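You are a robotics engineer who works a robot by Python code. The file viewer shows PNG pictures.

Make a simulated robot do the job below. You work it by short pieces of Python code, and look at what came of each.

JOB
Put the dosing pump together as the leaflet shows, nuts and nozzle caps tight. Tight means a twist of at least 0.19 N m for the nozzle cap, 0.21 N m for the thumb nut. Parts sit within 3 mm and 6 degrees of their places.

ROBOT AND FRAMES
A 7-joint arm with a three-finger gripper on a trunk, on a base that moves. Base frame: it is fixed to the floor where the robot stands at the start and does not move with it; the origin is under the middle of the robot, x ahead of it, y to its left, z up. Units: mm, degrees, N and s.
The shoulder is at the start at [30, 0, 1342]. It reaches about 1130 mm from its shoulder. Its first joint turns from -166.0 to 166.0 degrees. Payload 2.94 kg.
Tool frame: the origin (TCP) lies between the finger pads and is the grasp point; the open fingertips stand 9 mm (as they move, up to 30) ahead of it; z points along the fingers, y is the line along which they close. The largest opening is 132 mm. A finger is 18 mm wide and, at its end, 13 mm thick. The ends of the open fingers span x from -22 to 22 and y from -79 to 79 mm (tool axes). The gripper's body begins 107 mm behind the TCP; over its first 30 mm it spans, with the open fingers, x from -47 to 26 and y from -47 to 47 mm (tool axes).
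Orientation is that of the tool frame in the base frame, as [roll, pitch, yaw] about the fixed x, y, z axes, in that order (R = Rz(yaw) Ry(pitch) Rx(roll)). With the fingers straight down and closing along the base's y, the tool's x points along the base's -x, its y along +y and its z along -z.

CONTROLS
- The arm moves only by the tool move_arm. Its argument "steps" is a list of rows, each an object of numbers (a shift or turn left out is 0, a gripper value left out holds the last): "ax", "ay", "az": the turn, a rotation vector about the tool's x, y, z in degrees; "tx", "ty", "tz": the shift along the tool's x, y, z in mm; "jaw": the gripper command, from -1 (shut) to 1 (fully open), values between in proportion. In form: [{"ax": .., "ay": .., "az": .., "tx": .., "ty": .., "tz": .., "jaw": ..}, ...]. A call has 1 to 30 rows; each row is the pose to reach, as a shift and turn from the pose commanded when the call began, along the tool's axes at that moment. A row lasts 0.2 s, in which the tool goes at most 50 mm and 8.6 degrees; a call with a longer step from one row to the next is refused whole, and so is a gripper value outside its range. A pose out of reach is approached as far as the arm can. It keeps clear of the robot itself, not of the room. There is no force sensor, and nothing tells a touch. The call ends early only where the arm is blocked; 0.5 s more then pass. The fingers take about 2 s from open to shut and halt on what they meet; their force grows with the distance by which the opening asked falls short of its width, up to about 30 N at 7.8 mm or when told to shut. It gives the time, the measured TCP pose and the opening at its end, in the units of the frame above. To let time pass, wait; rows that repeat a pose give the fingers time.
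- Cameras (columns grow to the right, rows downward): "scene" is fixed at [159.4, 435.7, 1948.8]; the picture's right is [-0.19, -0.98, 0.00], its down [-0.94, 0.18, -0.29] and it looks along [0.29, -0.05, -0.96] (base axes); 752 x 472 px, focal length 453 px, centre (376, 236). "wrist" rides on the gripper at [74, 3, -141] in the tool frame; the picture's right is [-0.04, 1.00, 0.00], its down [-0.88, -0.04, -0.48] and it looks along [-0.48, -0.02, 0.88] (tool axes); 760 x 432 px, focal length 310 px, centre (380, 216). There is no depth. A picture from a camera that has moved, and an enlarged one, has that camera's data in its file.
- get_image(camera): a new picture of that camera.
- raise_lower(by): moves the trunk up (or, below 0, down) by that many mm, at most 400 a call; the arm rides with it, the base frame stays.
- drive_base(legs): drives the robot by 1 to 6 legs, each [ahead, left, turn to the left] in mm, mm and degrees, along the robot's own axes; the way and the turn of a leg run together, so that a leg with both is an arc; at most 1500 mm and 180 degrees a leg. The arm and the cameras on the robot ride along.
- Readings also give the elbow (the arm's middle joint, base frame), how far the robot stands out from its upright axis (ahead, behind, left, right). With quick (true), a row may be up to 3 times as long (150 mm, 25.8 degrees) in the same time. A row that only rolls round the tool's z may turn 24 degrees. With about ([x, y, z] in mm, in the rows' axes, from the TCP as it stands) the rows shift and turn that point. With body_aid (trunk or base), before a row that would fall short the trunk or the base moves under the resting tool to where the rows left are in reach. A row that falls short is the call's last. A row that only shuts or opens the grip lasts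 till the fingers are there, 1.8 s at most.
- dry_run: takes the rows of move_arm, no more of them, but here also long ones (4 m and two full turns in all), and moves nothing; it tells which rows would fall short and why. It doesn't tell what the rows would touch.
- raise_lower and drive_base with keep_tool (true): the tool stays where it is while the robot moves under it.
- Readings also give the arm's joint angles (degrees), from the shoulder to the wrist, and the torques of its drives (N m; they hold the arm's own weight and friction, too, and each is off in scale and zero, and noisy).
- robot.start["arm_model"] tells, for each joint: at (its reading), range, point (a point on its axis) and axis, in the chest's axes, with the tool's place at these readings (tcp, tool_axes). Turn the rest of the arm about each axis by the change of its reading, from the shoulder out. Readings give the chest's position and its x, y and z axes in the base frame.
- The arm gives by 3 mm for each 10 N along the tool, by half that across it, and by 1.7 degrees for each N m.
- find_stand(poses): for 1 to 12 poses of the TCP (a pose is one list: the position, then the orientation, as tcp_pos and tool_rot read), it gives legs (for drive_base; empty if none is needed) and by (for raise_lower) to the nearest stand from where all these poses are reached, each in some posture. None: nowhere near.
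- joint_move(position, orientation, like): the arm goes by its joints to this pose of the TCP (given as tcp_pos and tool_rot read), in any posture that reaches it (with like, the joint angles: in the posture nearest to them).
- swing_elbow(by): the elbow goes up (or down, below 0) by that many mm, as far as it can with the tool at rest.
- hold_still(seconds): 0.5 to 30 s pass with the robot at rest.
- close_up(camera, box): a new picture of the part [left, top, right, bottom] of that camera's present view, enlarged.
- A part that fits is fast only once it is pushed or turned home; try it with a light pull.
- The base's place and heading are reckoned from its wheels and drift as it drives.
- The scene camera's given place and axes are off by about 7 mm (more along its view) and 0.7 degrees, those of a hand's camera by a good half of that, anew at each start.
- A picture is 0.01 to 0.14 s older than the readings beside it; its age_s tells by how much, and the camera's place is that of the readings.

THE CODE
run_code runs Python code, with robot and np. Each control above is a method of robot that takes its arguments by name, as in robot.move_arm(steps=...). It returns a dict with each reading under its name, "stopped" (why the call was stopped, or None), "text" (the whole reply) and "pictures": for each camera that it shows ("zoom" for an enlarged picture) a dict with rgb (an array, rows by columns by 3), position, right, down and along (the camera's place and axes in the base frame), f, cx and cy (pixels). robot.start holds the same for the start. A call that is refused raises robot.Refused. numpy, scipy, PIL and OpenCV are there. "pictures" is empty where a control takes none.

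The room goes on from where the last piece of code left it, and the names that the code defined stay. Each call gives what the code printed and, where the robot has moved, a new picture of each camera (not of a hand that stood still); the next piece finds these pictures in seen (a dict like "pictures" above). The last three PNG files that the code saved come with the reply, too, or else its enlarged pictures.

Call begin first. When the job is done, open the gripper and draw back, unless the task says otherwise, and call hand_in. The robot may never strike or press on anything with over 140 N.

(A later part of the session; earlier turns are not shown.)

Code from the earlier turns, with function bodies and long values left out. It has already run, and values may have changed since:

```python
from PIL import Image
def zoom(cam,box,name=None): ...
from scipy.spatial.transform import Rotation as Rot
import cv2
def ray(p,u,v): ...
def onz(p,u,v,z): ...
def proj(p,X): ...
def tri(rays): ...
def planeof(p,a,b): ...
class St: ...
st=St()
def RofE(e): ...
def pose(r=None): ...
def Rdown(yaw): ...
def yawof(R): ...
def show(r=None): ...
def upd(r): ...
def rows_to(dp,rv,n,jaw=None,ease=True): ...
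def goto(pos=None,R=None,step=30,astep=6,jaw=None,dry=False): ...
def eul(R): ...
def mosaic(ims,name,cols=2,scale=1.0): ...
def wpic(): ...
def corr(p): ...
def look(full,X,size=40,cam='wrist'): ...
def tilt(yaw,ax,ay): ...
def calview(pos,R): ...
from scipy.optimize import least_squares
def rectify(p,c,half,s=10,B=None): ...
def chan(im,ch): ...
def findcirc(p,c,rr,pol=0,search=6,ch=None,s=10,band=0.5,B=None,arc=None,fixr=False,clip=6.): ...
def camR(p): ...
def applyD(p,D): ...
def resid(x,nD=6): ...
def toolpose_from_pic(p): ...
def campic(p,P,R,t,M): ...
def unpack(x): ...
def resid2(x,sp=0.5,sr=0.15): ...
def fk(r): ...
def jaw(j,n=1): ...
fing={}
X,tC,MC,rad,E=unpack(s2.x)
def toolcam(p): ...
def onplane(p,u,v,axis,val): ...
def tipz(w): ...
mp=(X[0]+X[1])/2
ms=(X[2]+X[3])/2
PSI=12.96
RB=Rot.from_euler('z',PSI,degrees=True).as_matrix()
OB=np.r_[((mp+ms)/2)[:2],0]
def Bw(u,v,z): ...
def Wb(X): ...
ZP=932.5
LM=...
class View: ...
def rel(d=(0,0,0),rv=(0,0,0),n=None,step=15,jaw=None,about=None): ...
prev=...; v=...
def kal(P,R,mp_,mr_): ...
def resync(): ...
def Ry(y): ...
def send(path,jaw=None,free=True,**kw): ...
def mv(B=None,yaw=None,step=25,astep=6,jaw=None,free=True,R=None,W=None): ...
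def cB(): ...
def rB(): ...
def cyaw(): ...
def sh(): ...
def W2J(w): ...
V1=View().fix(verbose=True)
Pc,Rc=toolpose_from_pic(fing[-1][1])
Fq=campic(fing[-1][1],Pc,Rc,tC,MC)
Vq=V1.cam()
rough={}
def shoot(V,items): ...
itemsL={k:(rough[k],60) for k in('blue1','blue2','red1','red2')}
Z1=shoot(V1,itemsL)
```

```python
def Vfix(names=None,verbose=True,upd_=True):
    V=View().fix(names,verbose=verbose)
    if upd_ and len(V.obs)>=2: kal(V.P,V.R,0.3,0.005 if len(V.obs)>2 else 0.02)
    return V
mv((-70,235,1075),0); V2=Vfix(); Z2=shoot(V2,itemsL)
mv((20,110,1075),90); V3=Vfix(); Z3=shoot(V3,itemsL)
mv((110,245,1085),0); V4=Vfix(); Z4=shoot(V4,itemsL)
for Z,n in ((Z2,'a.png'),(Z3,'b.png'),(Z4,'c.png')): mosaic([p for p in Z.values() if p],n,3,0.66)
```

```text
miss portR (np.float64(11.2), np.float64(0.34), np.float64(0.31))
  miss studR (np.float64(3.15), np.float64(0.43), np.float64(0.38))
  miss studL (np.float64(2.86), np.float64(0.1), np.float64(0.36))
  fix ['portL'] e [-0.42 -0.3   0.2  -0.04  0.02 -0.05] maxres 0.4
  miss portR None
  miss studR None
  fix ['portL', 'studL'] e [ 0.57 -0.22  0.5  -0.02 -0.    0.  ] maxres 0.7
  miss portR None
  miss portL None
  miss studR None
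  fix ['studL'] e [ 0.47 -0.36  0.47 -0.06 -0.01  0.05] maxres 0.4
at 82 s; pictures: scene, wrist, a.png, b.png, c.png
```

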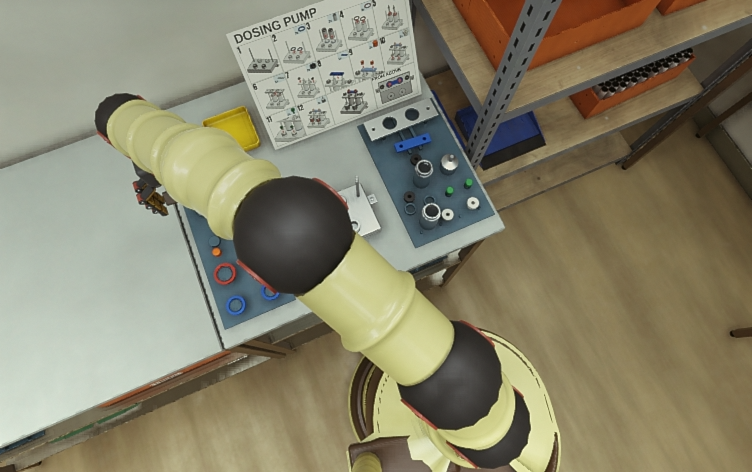

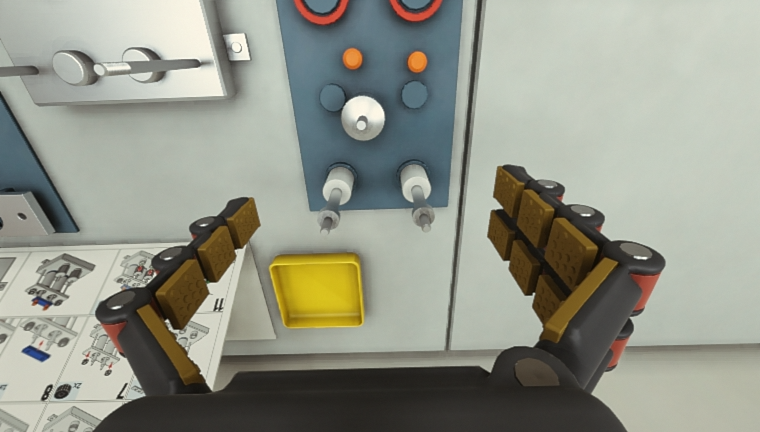

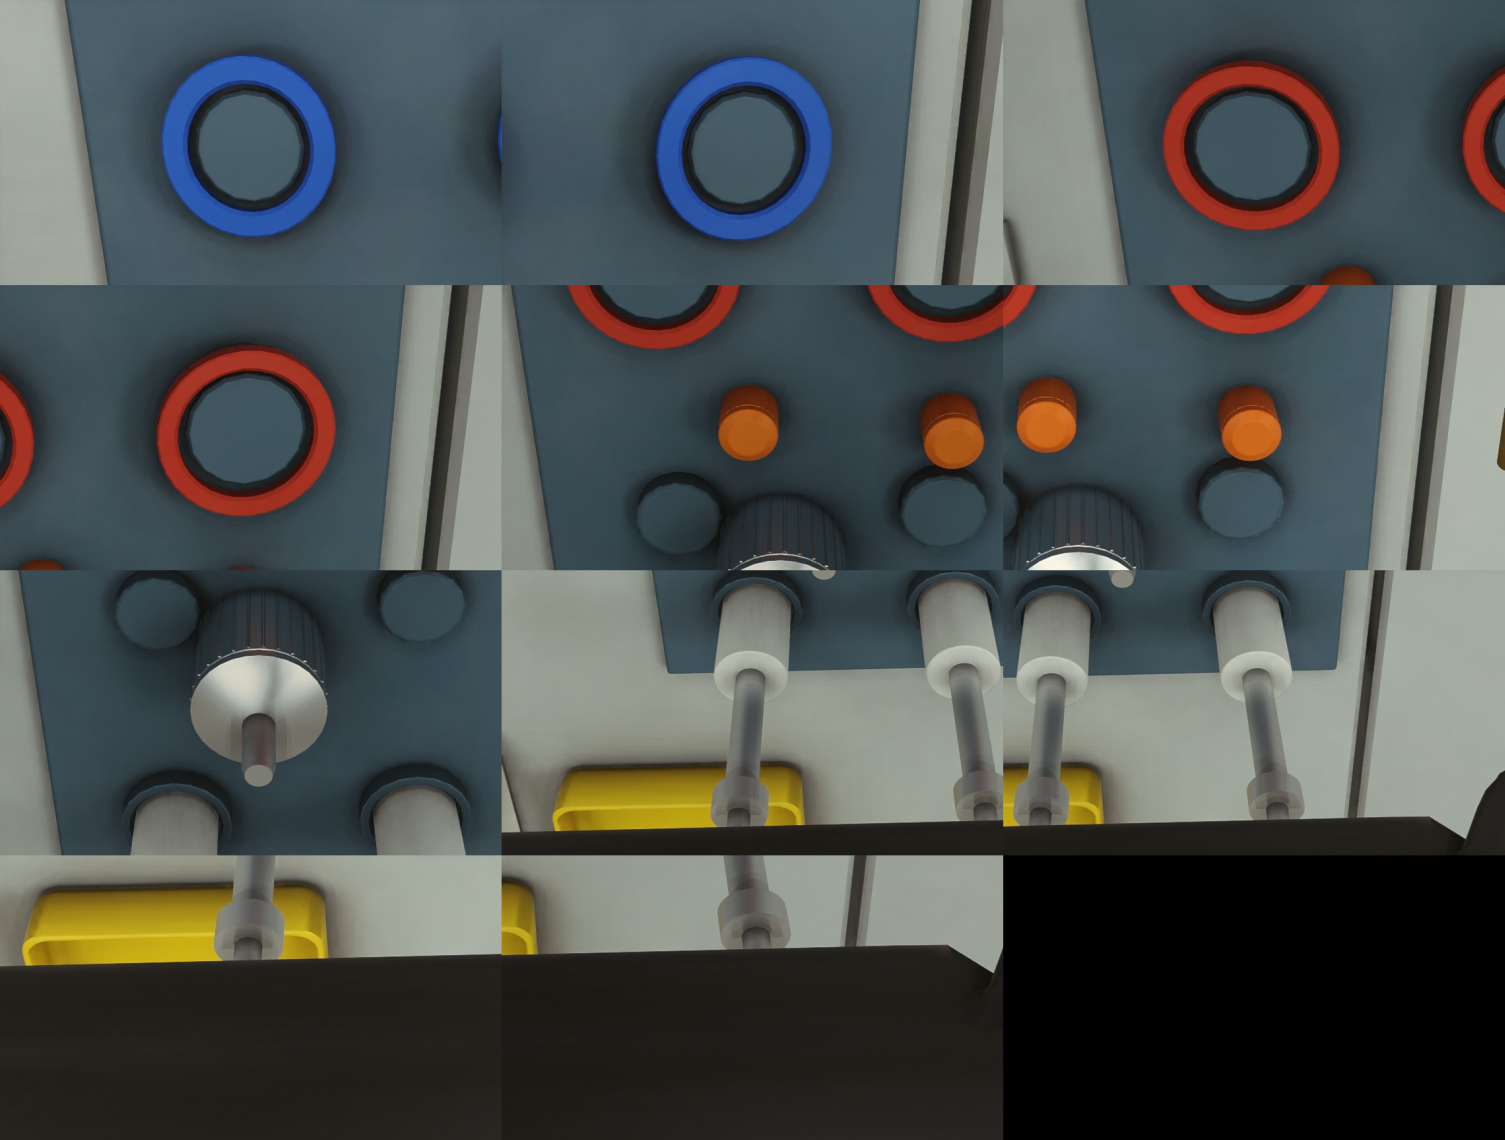

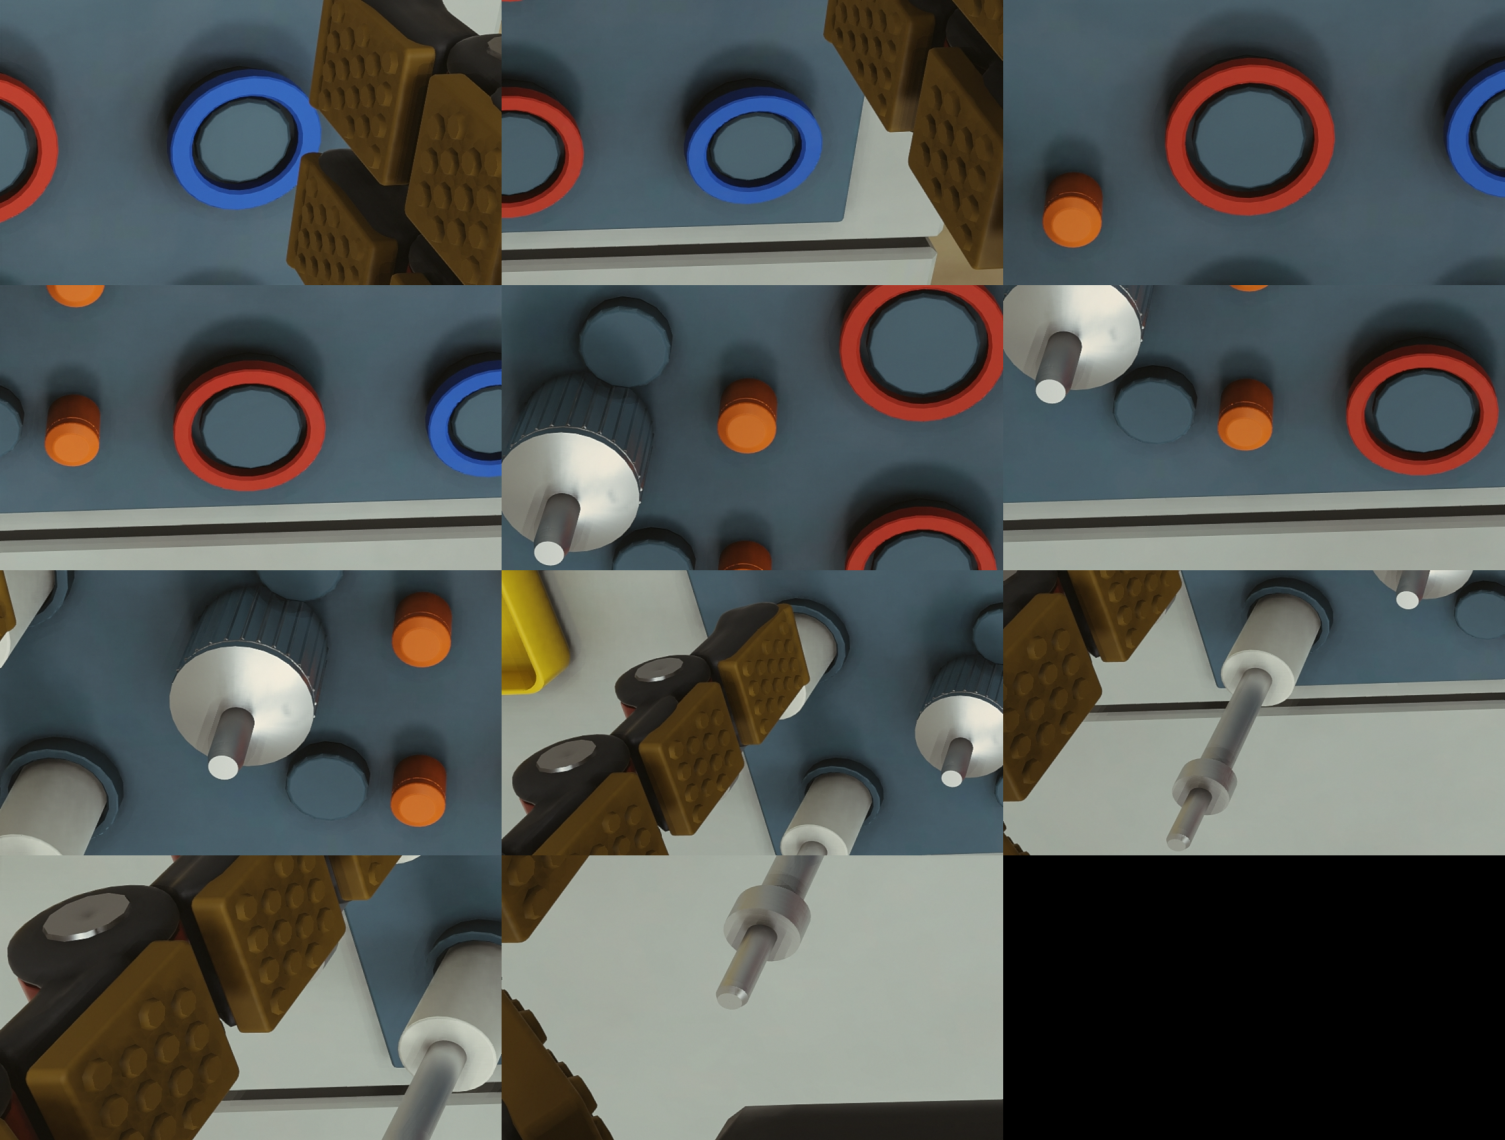

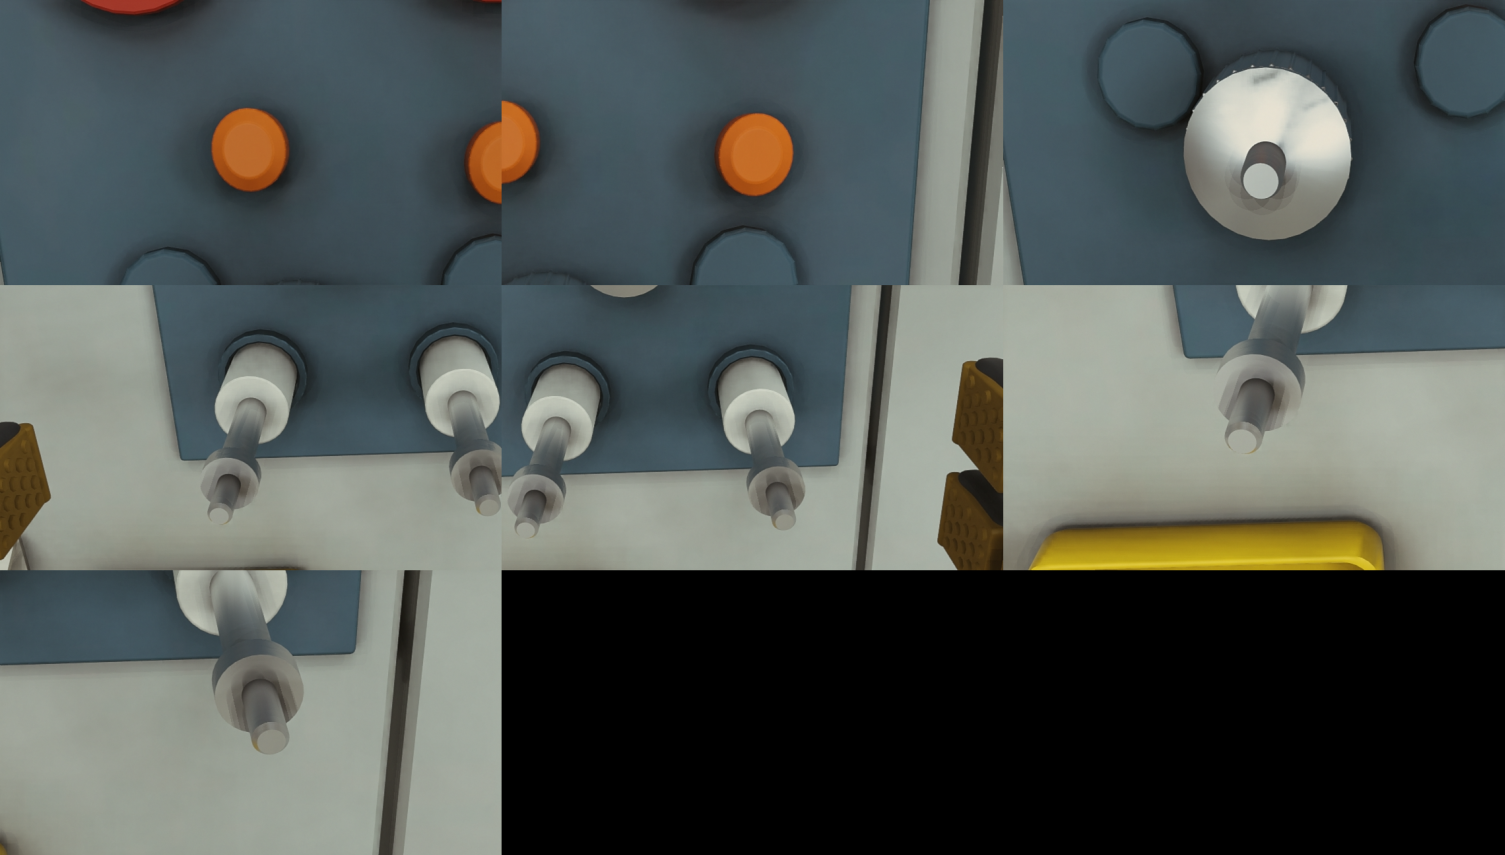

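```python
mv((0,0,1100),0); mv((0,-170,1100),0); V5=Vfix(); sh()
Image.fromarray(cv2.resize(V5.full['rgb'],None,fx=2,fy=2,interpolation=cv2.INTER_CUBIC)).save('a.png')
```

```text
fix ['portR', 'portL', 'studR', 'studL'] e [-0.32 -0.98  0.67  0.2   0.04  0.01] maxres 1.3
cmd [  -2.   -169.98 1103.28] 0.1 read-cmd [-0.28  0.56 -0.08] rot [-0.18 -0.03 -0.02] w 131.6 J7 -11.7 tq [-0.83, -27.76, -20.84, -16.24, -0.13, 0.2, -0.23]
at 87 s; pictures: scene, wrist, a.png
```

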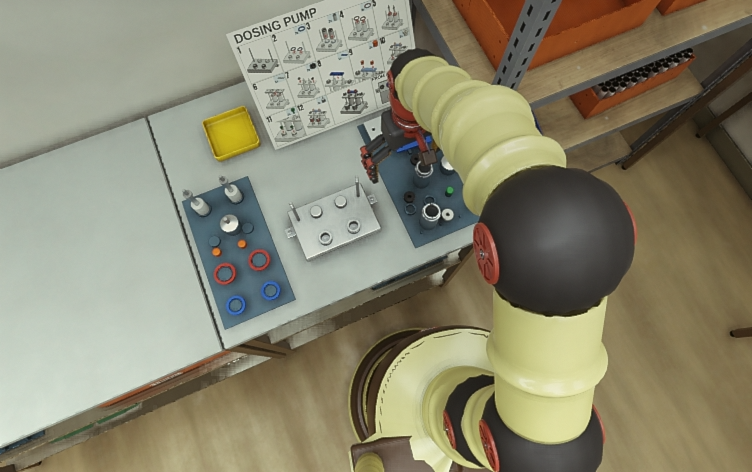

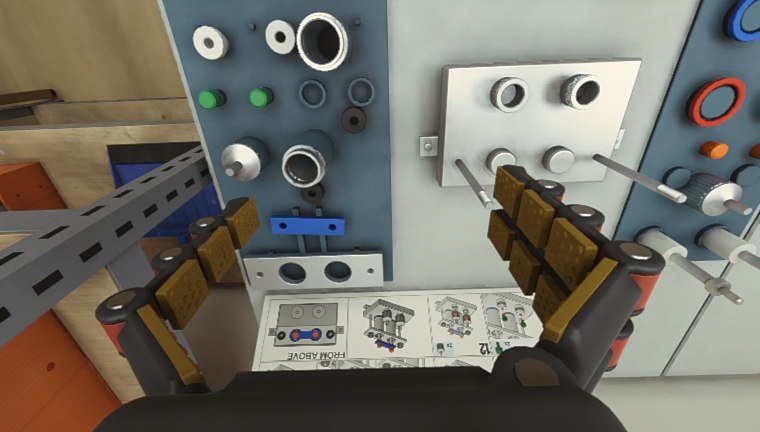

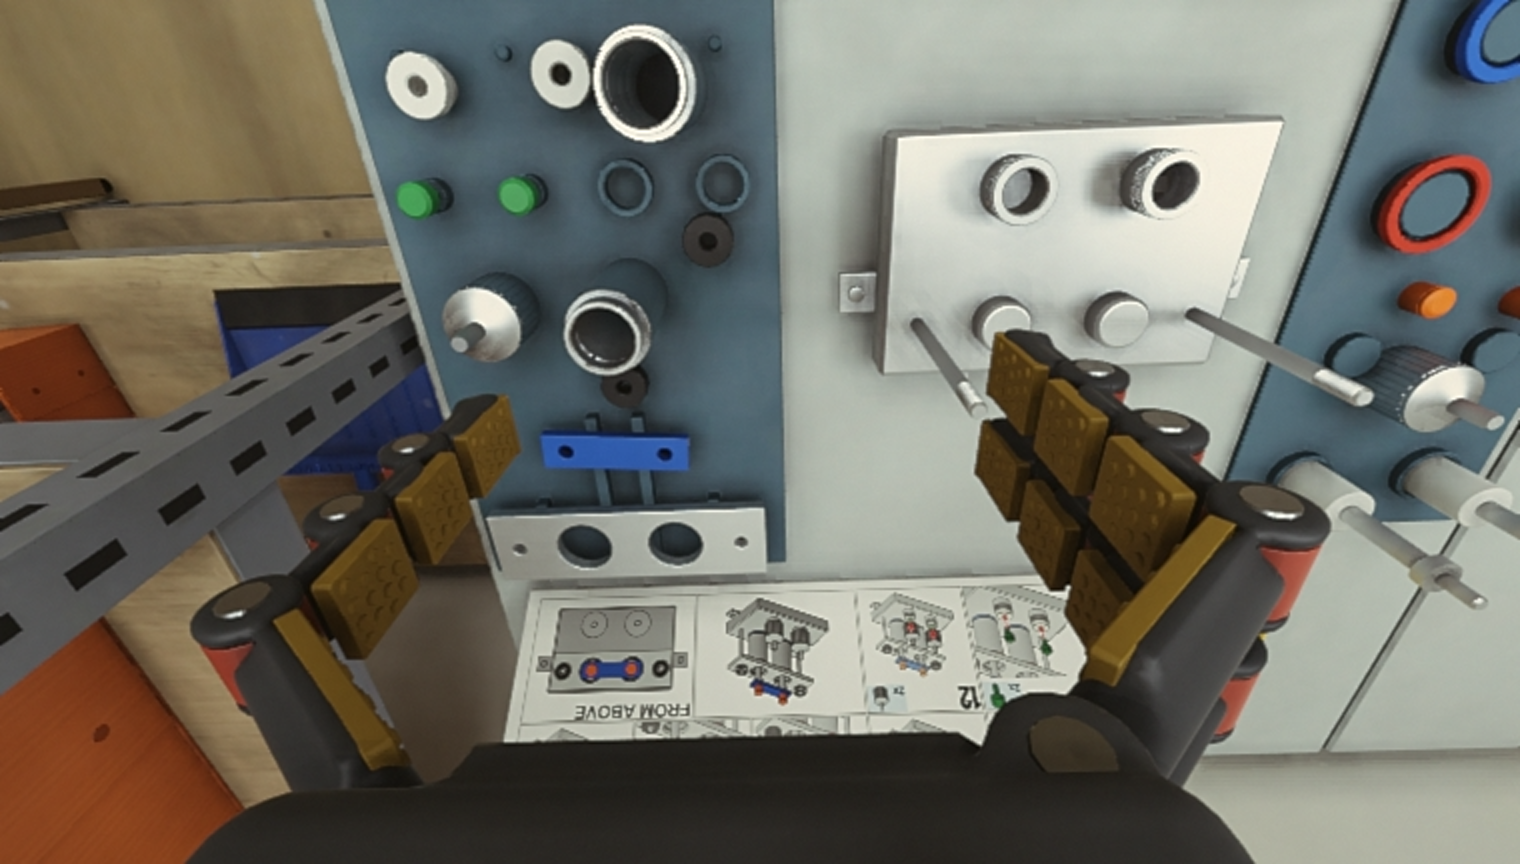

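```python
Vq=V5.cam()
for k,a,b in [('seat2',(208.5,42.5),(72,104)),('gr2',(209,100),(79,150)),('gr1',(259,97.5),(122,147)),('nut1',(354,120.5),(213,162)),('nut2',(312.5,194),(191,222)),('bar1',(322,42),(141,110)),('bar2',(303.5,166),(154,207)),('yokeR',(283,226),(171,251)),('yokeL',(332.5,227),(216,250)),('plR',(259.5,274),(156,291)),('plL',(370.5,271),(257,288))]:
    Xr,e=tri([ray(Vq,*a),ray(Fq,*b)]); rough[k]=Xr; print(k,Wb(Xr),e)
rough['seat1']=onz(Vq,280,37,rough['seat2'][2]); rough['cap2']=onz(Vq,231,171.5,rough['cap1'][2]); print(Wb(rough['seat1']),Wb(rough['cap2']))
itemsR={k:(rough[k],35) for k in('seat1','seat2','gr1','gr2','nut1','nut2')}
itemsR.update({'bar1':(rough['bar1']-[0,0,20],70),'bar2':(rough['bar2']-[0,0,20],70),'cap2':(rough['cap2']-[0,0,25],70),'yoke':((rough['yokeR']+rough['yokeL'])/2,70),'plate':((rough['plR']+rough['plL'])/2,120)})
Z5=shoot(V5,itemsR); mosaic([p for p in Z5.values() if p],'a.png',3,0.66)
```

```text
seat2 [ -93.24 -328.82  908.96] [0.33060109057629145, 0.3306010905764753]
gr2 [ -42.61 -339.08  918.27] [0.6034311519699872, 0.603431151969982]
gr1 [ -42.59 -289.1   914.56] [0.5409516686995147, 0.5409516686994873]
nut1 [ -13.2  -195.    898.41] [0.8158813727315204, 0.8158813727317434]
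nut2 [  72.47 -253.24  899.45] [1.5863260755252016, 1.5863260755254285]
bar1 [ -88.74 -210.63  963.82] [1.0589079006761541, 1.058907900676194]
bar2 [  16.05 -241.77  962.96] [0.4407839069335916, 0.4407839069334388]
yokeR [ 115.59 -296.57  903.68] [0.31116699576328744, 0.3111669957633215]
yokeL [ 122.24 -233.94  897.41] [1.1175798477510992, 1.117579847751058]
plR [ 180.72 -337.38  916.44] [1.4083129734793463, 1.4083129734793647]
plL [ 192.65 -187.1   903.4 ] [0.7147386637057918, 0.7147386637058455]
[ -94.91 -258.86  908.96] [  22.4  -318.21  954.16]
at 87 s; pictures: a.png
```

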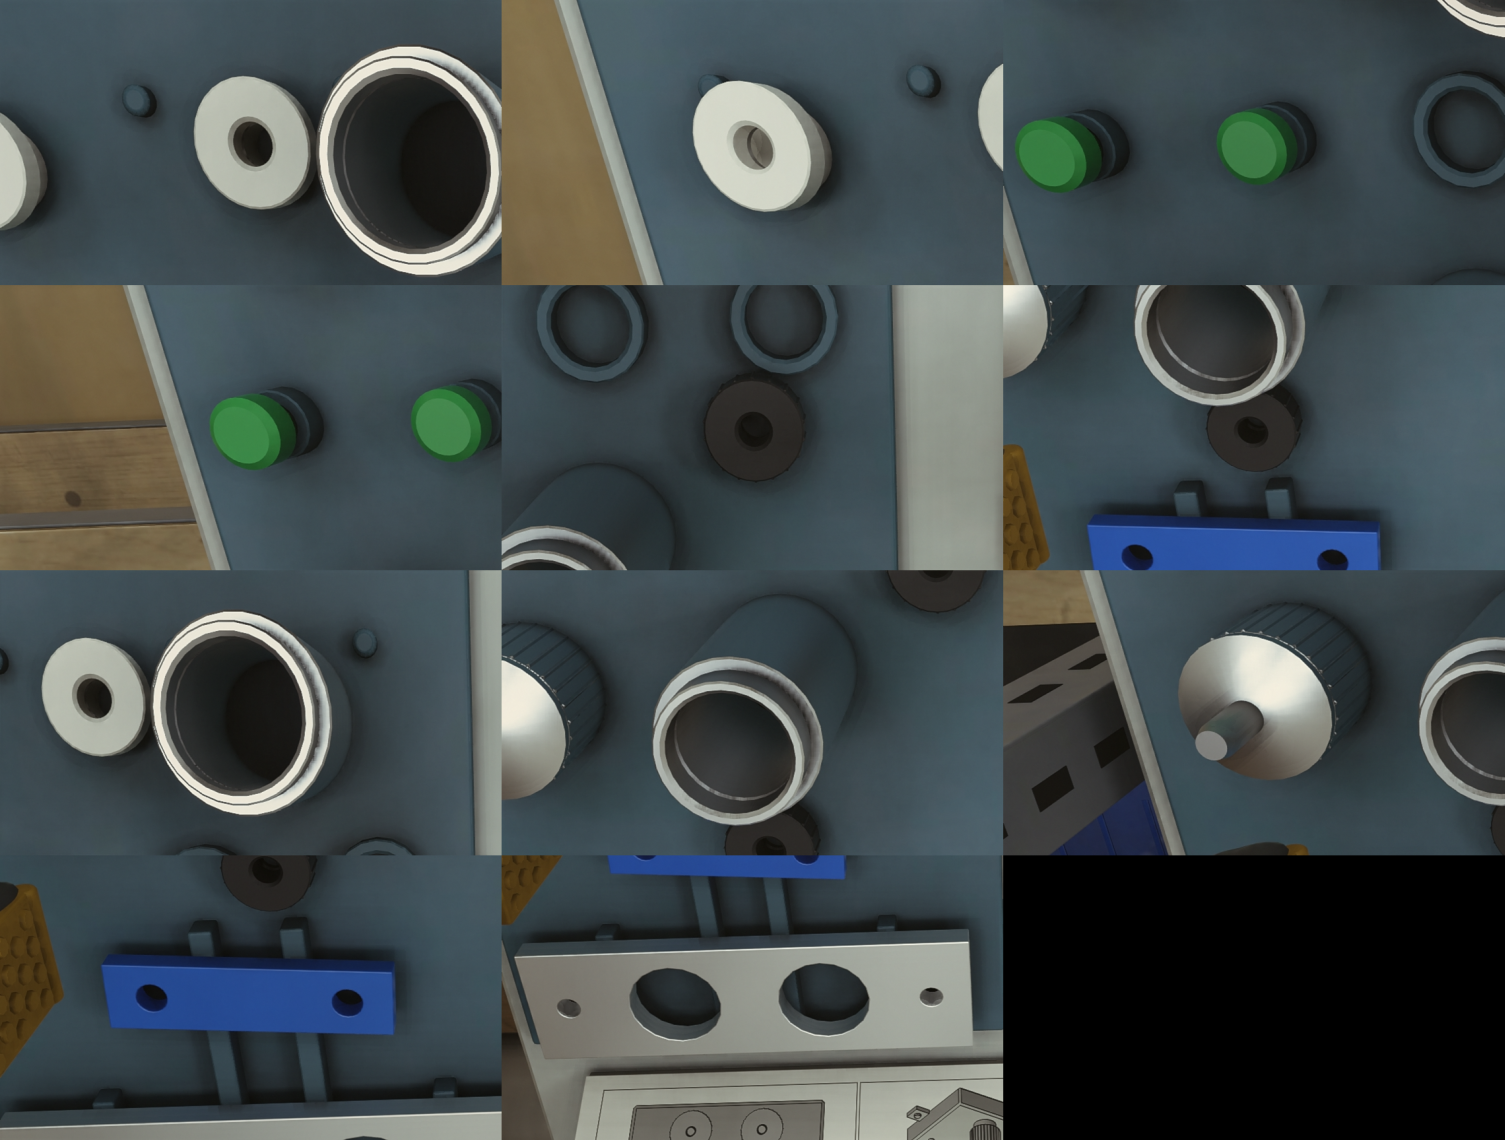

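```python
mv((-80,-240,1075),0); V6=Vfix(); Z6=shoot(V6,itemsR)
mv((0,-140,1070),-90); V7=Vfix(); Z7=shoot(V7,itemsR)
mv((60,-150,1075),0); mv((120,-230,1060),0); V8=Vfix(); Z8=shoot(V8,itemsR)
for Z,n in ((Z6,'a.png'),(Z7,'b.png'),(Z8,'c.png')): mosaic([p for p in Z.values() if p],n,3,0.66)
```

```text
miss studR (np.float64(3.55), np.float64(0.1), np.float64(0.18))
  miss studL None
  fix ['portR', 'portL'] e [ 0.   -0.19  0.21  0.03  0.01  0.02] maxres 0.2
  miss portL None
  miss studL None
  fix ['portR', 'studR'] e [ 1.13  0.47  0.47  0.06 -0.03 -0.06] maxres 0.5
  miss portR None
  miss portL None
  miss studL None
  fix ['studR'] e [-0.5   0.54  0.47  0.04  0.04  0.  ] maxres 0.2
at 98 s; pictures: scene, wrist, a.png, b.png, c.png
```

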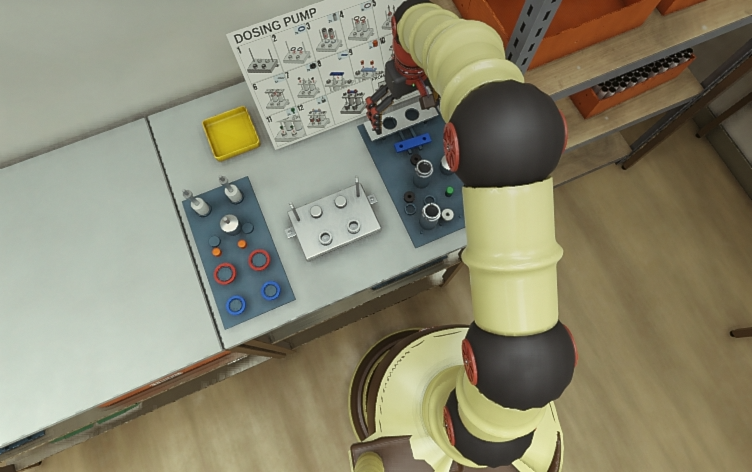

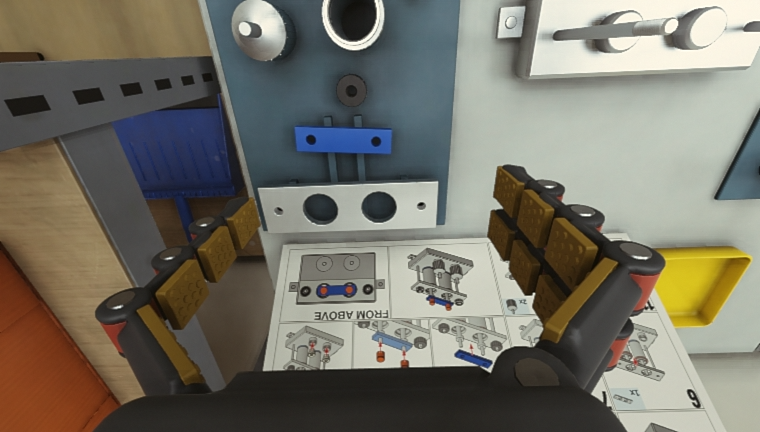

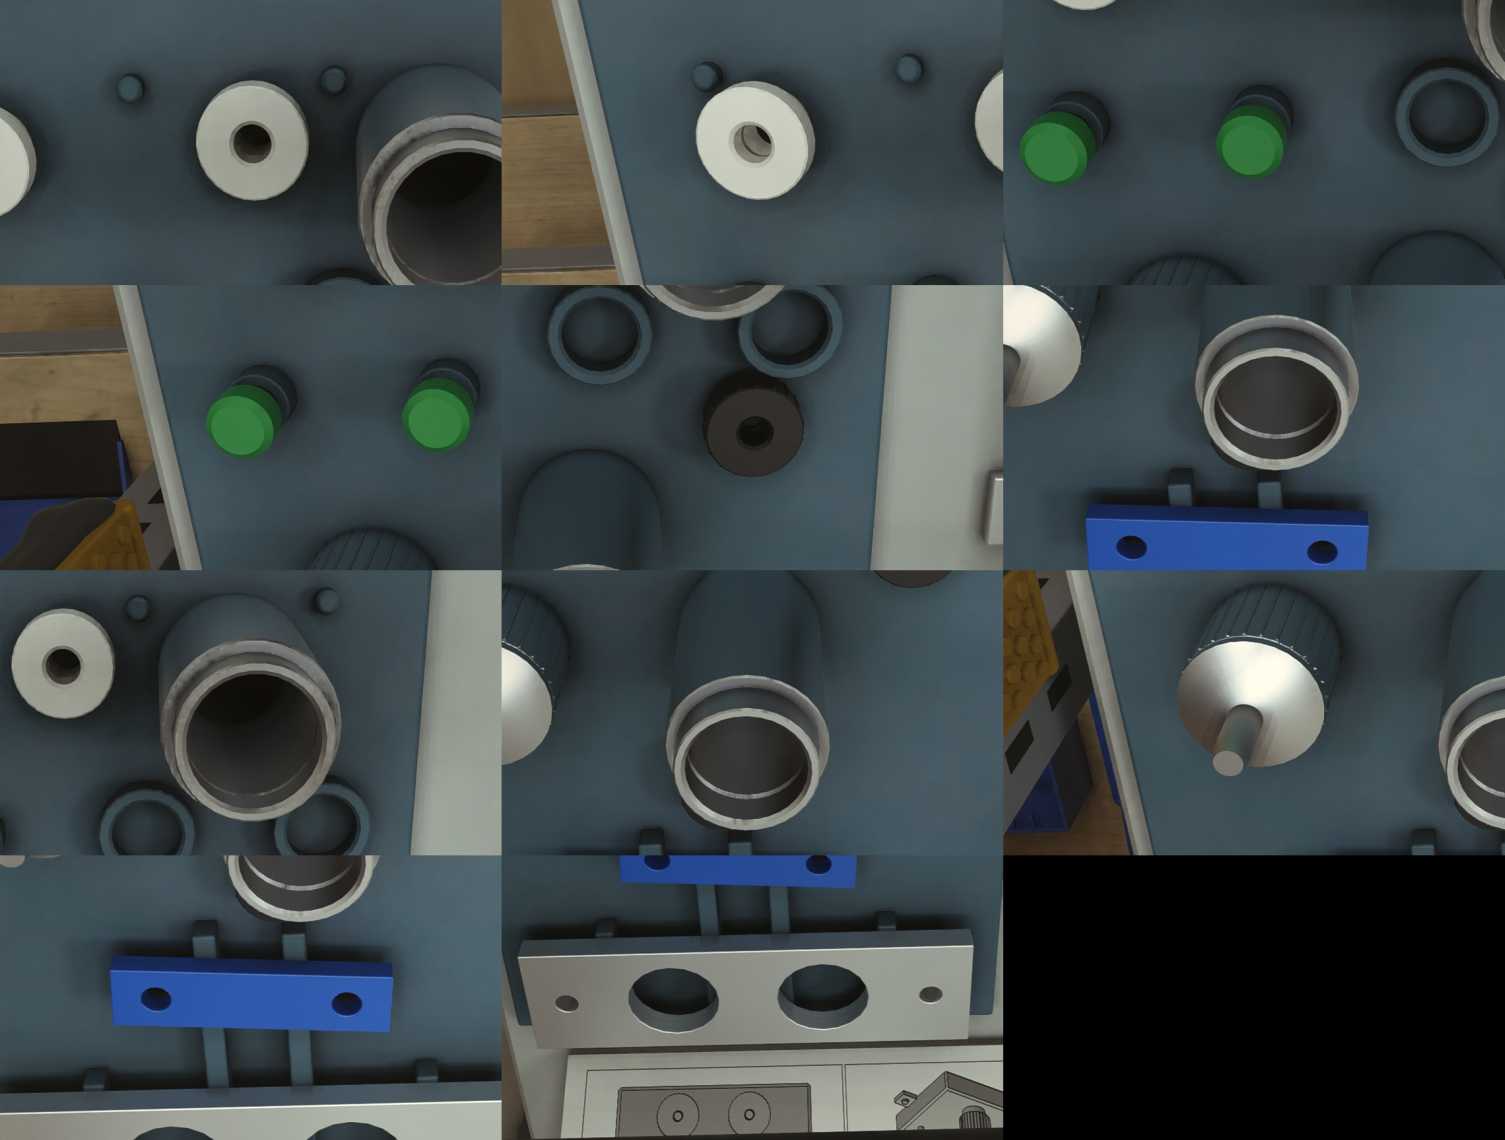

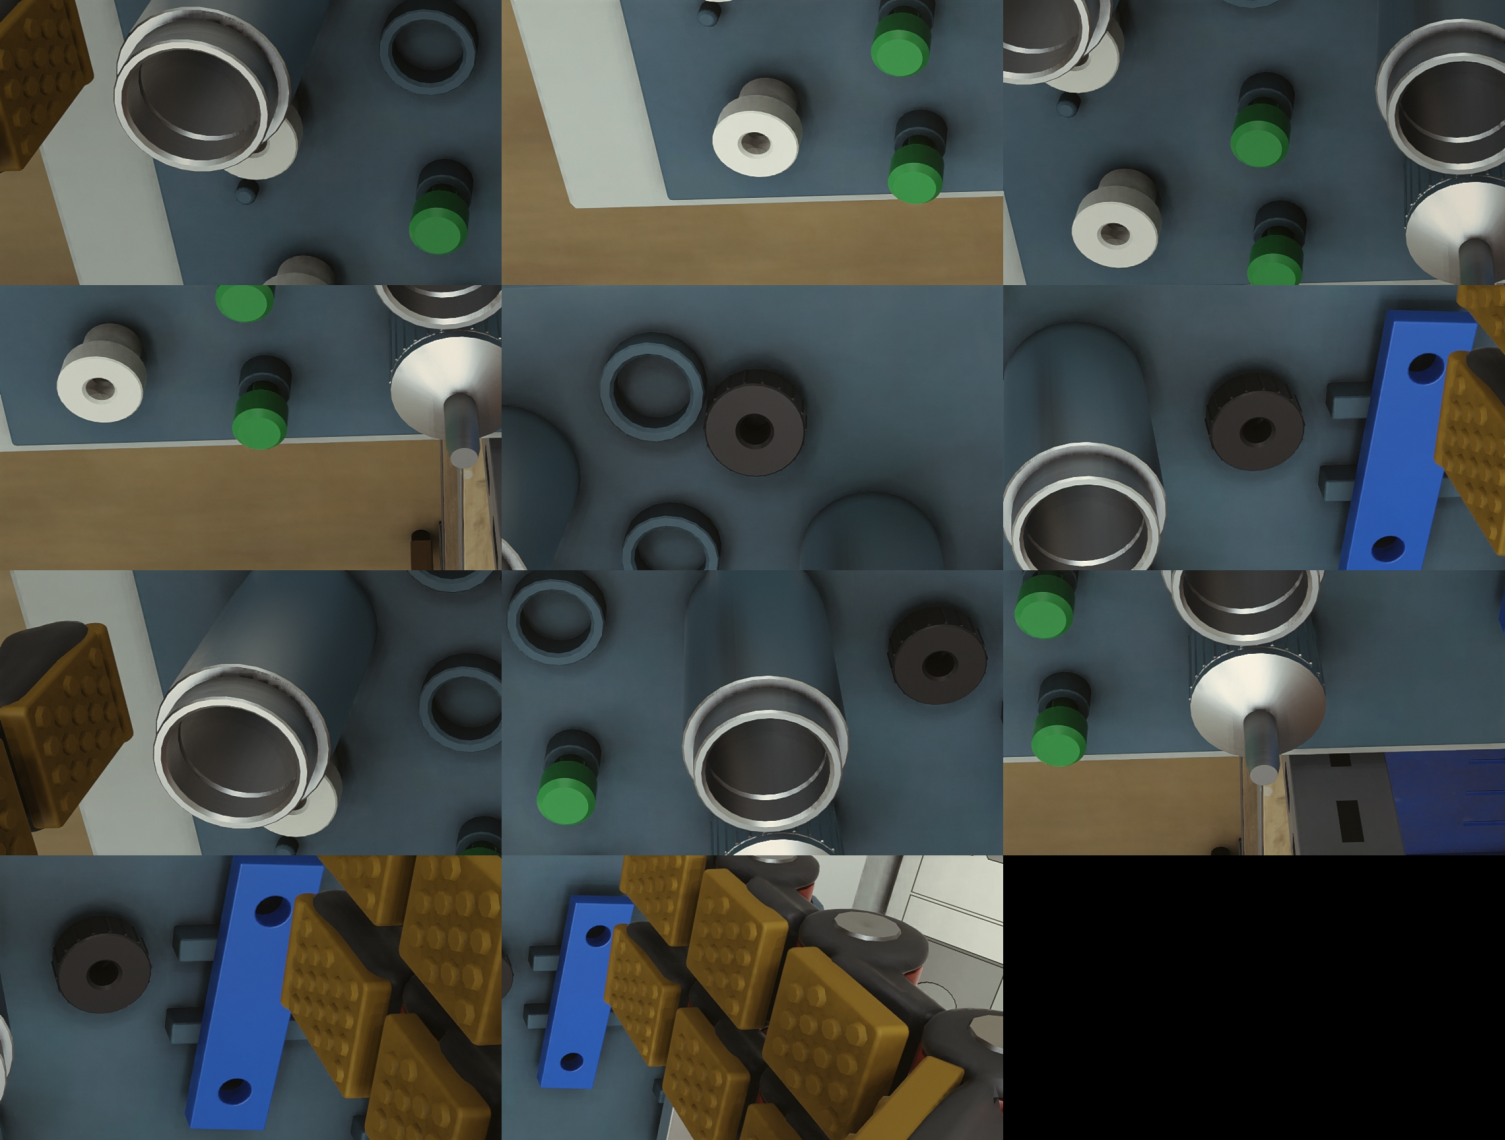

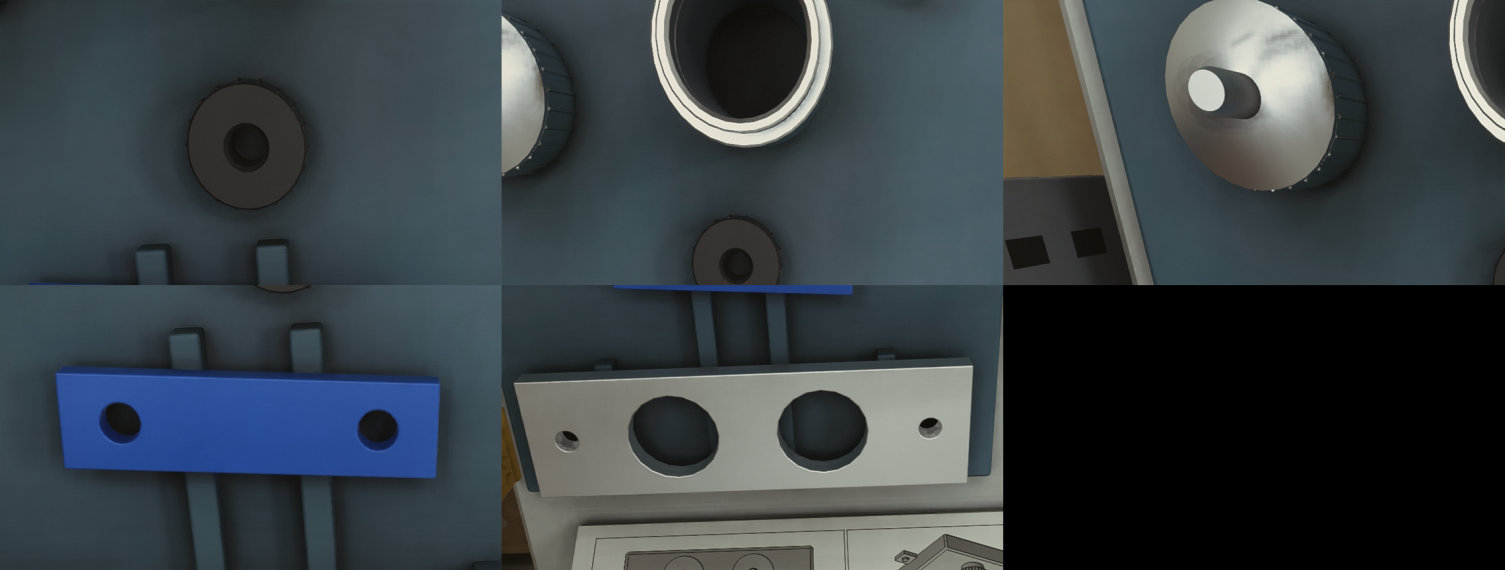

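```python
mv((0,0,1075),0); V9=Vfix(); 
rough['spR']=Bw(36,-31,922);rough['spL']=Bw(36,31,922)
Z9=shoot(V9,{'spR':(rough['spR'],45),'spL':(rough['spL'],45)})
mv((60,0,1075),0); V10=Vfix(); Z10=shoot(V10,{'spR':(rough['spR'],45),'spL':(rough['spL'],45)})
Z1.update({})
SV=[(V1,Z1),(V2,Z2),(V3,Z3),(V4,Z4),(V5,Z5),(V6,Z6),(V7,Z7),(V8,Z8),(V9,Z9),(V10,Z10)]
spec={}
for k in('blue1','blue2'): spec[k+'post']=(k,rough[k]*[1,1,0]+[0,0,898],(11.5,14),-1,None); spec[k]=(k,rough[k]*[1,1,0]+[0,0,900],(19,22.5),-1,(-1,0,1))
for k in('red1','red2'): spec[k+'post']=(k,rough[k]*[1,1,0]+[0,0,898],(14,17),-1,None); spec[k]=(k,rough[k]*[1,1,0]+[0,0,900],(22,25.5),-1,(1,0,0))
for k in('or1','or2'): spec[k]=(k,rough[k],(7.5,9.5),-1,(0,1,0))
for k in('cap1','cap2'): spec[k]=(k,rough[k],(3.3,4.4),-1,None)
for k in('pis1','pis2'): spec[k]=(k+'t',rough[k]*[1,1,0]+[0,0,1014],(1.7,2.8),0,None); spec[k+'b']=(k,rough[k]*[1,1,0]+[0,0,935],(11,14),-1,None)
for k in('seat1','seat2'): spec[k]=(k,rough[k],(13,15.5),-1,None)
for k in('gr1','gr2'): spec[k]=(k,rough[k],(6,7.6),-1,(0,1,0))
for k in('nut1','nut2'): spec[k]=(k,rough[k],(11,13.5),-1,(1,0,0))
for k in('bar1','bar2'): spec[k]=(k,rough[k],(16,18.5),-1,None)
for k in('yokeR','yokeL'): spec[k]=('yoke',rough[k]*[1,1,0]+[0,0,902],(4,5.8),1,(0,0,1))
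for k in('plR','plL'): spec[k]=('plate',rough[k]*[1,1,0]+[0,0,905],(4,5.8),1,None)
for k in('spR','spL'): spec[k]=(k,rough[k],(10,13),0,None)
so={};vs=[]
for k,(zk,c,rr,pol,ch) in spec.items():
    line=[]
    for i,(V,Z) in enumerate(SV):
        if Z.get(zk) is None: continue
        f=findcirc(V.cam(Z[zk]),c,rr,pol,search=8,ch=ch,band=0.35)
        if f is None: continue
        so[k,i]=f; line.append('%d:r%.2f/%.2f/%.2f'%(i,f['r'],f['score'],f['inl']))
        im=cv2.resize(f['vis'],(170,170),interpolation=cv2.INTER_AREA); cv2.putText(im,'%s %d'%(k,i),(2,12),0,0.45,(255,255,0),1); vs.append(im)
    print(k,line)
mosaic(vs,'a.png',10)
```

```text
fix ['portR', 'portL', 'studR', 'studL'] e [-0.09  0.93  1.58 -0.08 -0.08  0.02] maxres 1.4
  fix ['portR', 'portL', 'studR', 'studL'] e [ 0.04 -0.06  1.39  0.02  0.04 -0.04] maxres 0.6
blue1post ['0:r12.83/0.98/0.93', '1:r12.84/0.97/0.93', '2:r12.84/0.99/0.74']
blue1 ['0:r22.02/0.85/0.85', '1:r21.99/1.00/0.96', '2:r21.98/0.91/0.92']
blue2post ['0:r12.83/0.98/0.88', '1:r12.84/0.97/0.91', '2:r12.86/0.98/0.82']
blue2 ['0:r22.00/0.77/0.77', '1:r21.99/1.00/0.96', '2:r21.97/0.99/1.00']
red1post ['0:r15.81/0.97/0.85', '1:r15.80/0.93/0.82', '2:r15.79/0.98/0.80']
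red1 ['0:r25.02/1.00/0.96', '1:r24.97/1.00/0.89', '2:r25.00/1.00/0.88']
red2post ['0:r15.81/0.95/0.88', '1:r15.80/0.97/0.79', '2:r15.82/0.98/0.75']
red2 ['0:r25.01/1.00/0.97', '1:r24.99/1.00/0.92', '2:r25.01/1.00/0.89']
or1 ['0:r8.98/0.94/0.96', '1:r9.00/0.96/0.99', '2:r9.00/0.89/0.87', '3:r8.96/0.96/0.96']
or2 ['0:r8.98/0.88/0.86', '1:r9.00/0.98/0.99', '2:r8.99/0.90/0.88', '3:r8.98/0.99/0.98']
cap1 ['0:r3.98/0.99/1.00', '1:r3.98/1.00/1.00', '2:r4.01/1.00/1.00', '3:r4.00/1.00/1.00']
cap2 ['4:r3.98/1.00/1.00', '5:r3.97/1.00/1.00', '6:r3.98/0.72/0.76', '7:r4.00/1.00/1.00']
pis1 ['0:r1.43/0.61/0.56', '1:r2.55/0.09/0.29', '2:r1.53/0.56/0.57', '3:r1.71/0.57/0.52']
pis1b ['0:r14.66/0.37/0.71', '1:r14.55/0.37/0.77', '2:r13.66/0.34/0.31', '3:r13.95/0.38/0.31']
pis2 ['0:r1.48/0.65/0.59', '1:r1.48/0.08/0.23', '2:r1.49/0.67/0.42', '3:r1.64/0.55/0.57']
pis2b ['0:r14.66/0.37/0.38', '1:r14.58/0.40/0.76', '2:r14.82/0.38/0.66', '3:r13.26/0.53/0.47']
seat1 ['4:r13.97/0.99/0.97', '5:r13.97/1.00/0.98', '6:r14.04/0.48/0.53']
seat2 ['4:r13.97/1.00/0.99', '5:r13.95/1.00/0.97', '6:r14.00/1.00/0.99']
gr1 ['4:r7.00/0.95/1.00', '5:r6.99/0.81/1.00', '6:r7.02/0.85/0.91']
gr2 ['4:r6.91/0.85/1.00', '5:r6.90/0.80/0.95', '6:r6.94/0.70/0.86']
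nut1 ['4:r13.61/0.45/1.00', '5:r13.60/0.47/1.00', '6:r13.64/0.46/1.00']
nut2 ['4:r13.54/0.43/0.72', '5:r11.02/0.22/0.30', '6:r13.56/0.40/0.90', '7:r13.60/0.47/1.00']
bar1 ['4:r18.30/1.00/1.00', '5:r18.44/0.81/0.66', '6:r18.34/0.99/1.00']
bar2 ['4:r18.32/0.99/0.95', '5:r18.37/0.90/0.88', '6:r18.42/0.82/0.91', '7:r18.44/0.60/0.66']
yokeR ['4:r5.09/1.00/0.98', '5:r5.10/1.00/0.94', '6:r5.11/1.00/0.96', '7:r5.11/1.00/0.96']
yokeL ['4:r5.11/1.00/1.00', '5:r5.09/1.00/1.00', '6:r5.14/1.00/1.00', '7:r5.10/1.00/0.94']
plR ['4:r4.29/0.11/0.23', '5:r5.65/0.15/0.13', '6:r4.66/0.29/0.28', '7:r4.37/0.35/0.37']
plL ['4:r4.93/1.00/0.99', '5:r4.89/0.99/0.97', '6:r4.05/0.27/0.24', '7:r4.94/1.00/0.89']
spR ['8:r12.38/0.93/0.84', '9:r12.91/0.95/0.73']
spL ['8:r12.40/0.91/0.88', '9:r12.88/0.98/0.77']
at 102 s; pictures: scene, wrist, a.png
```

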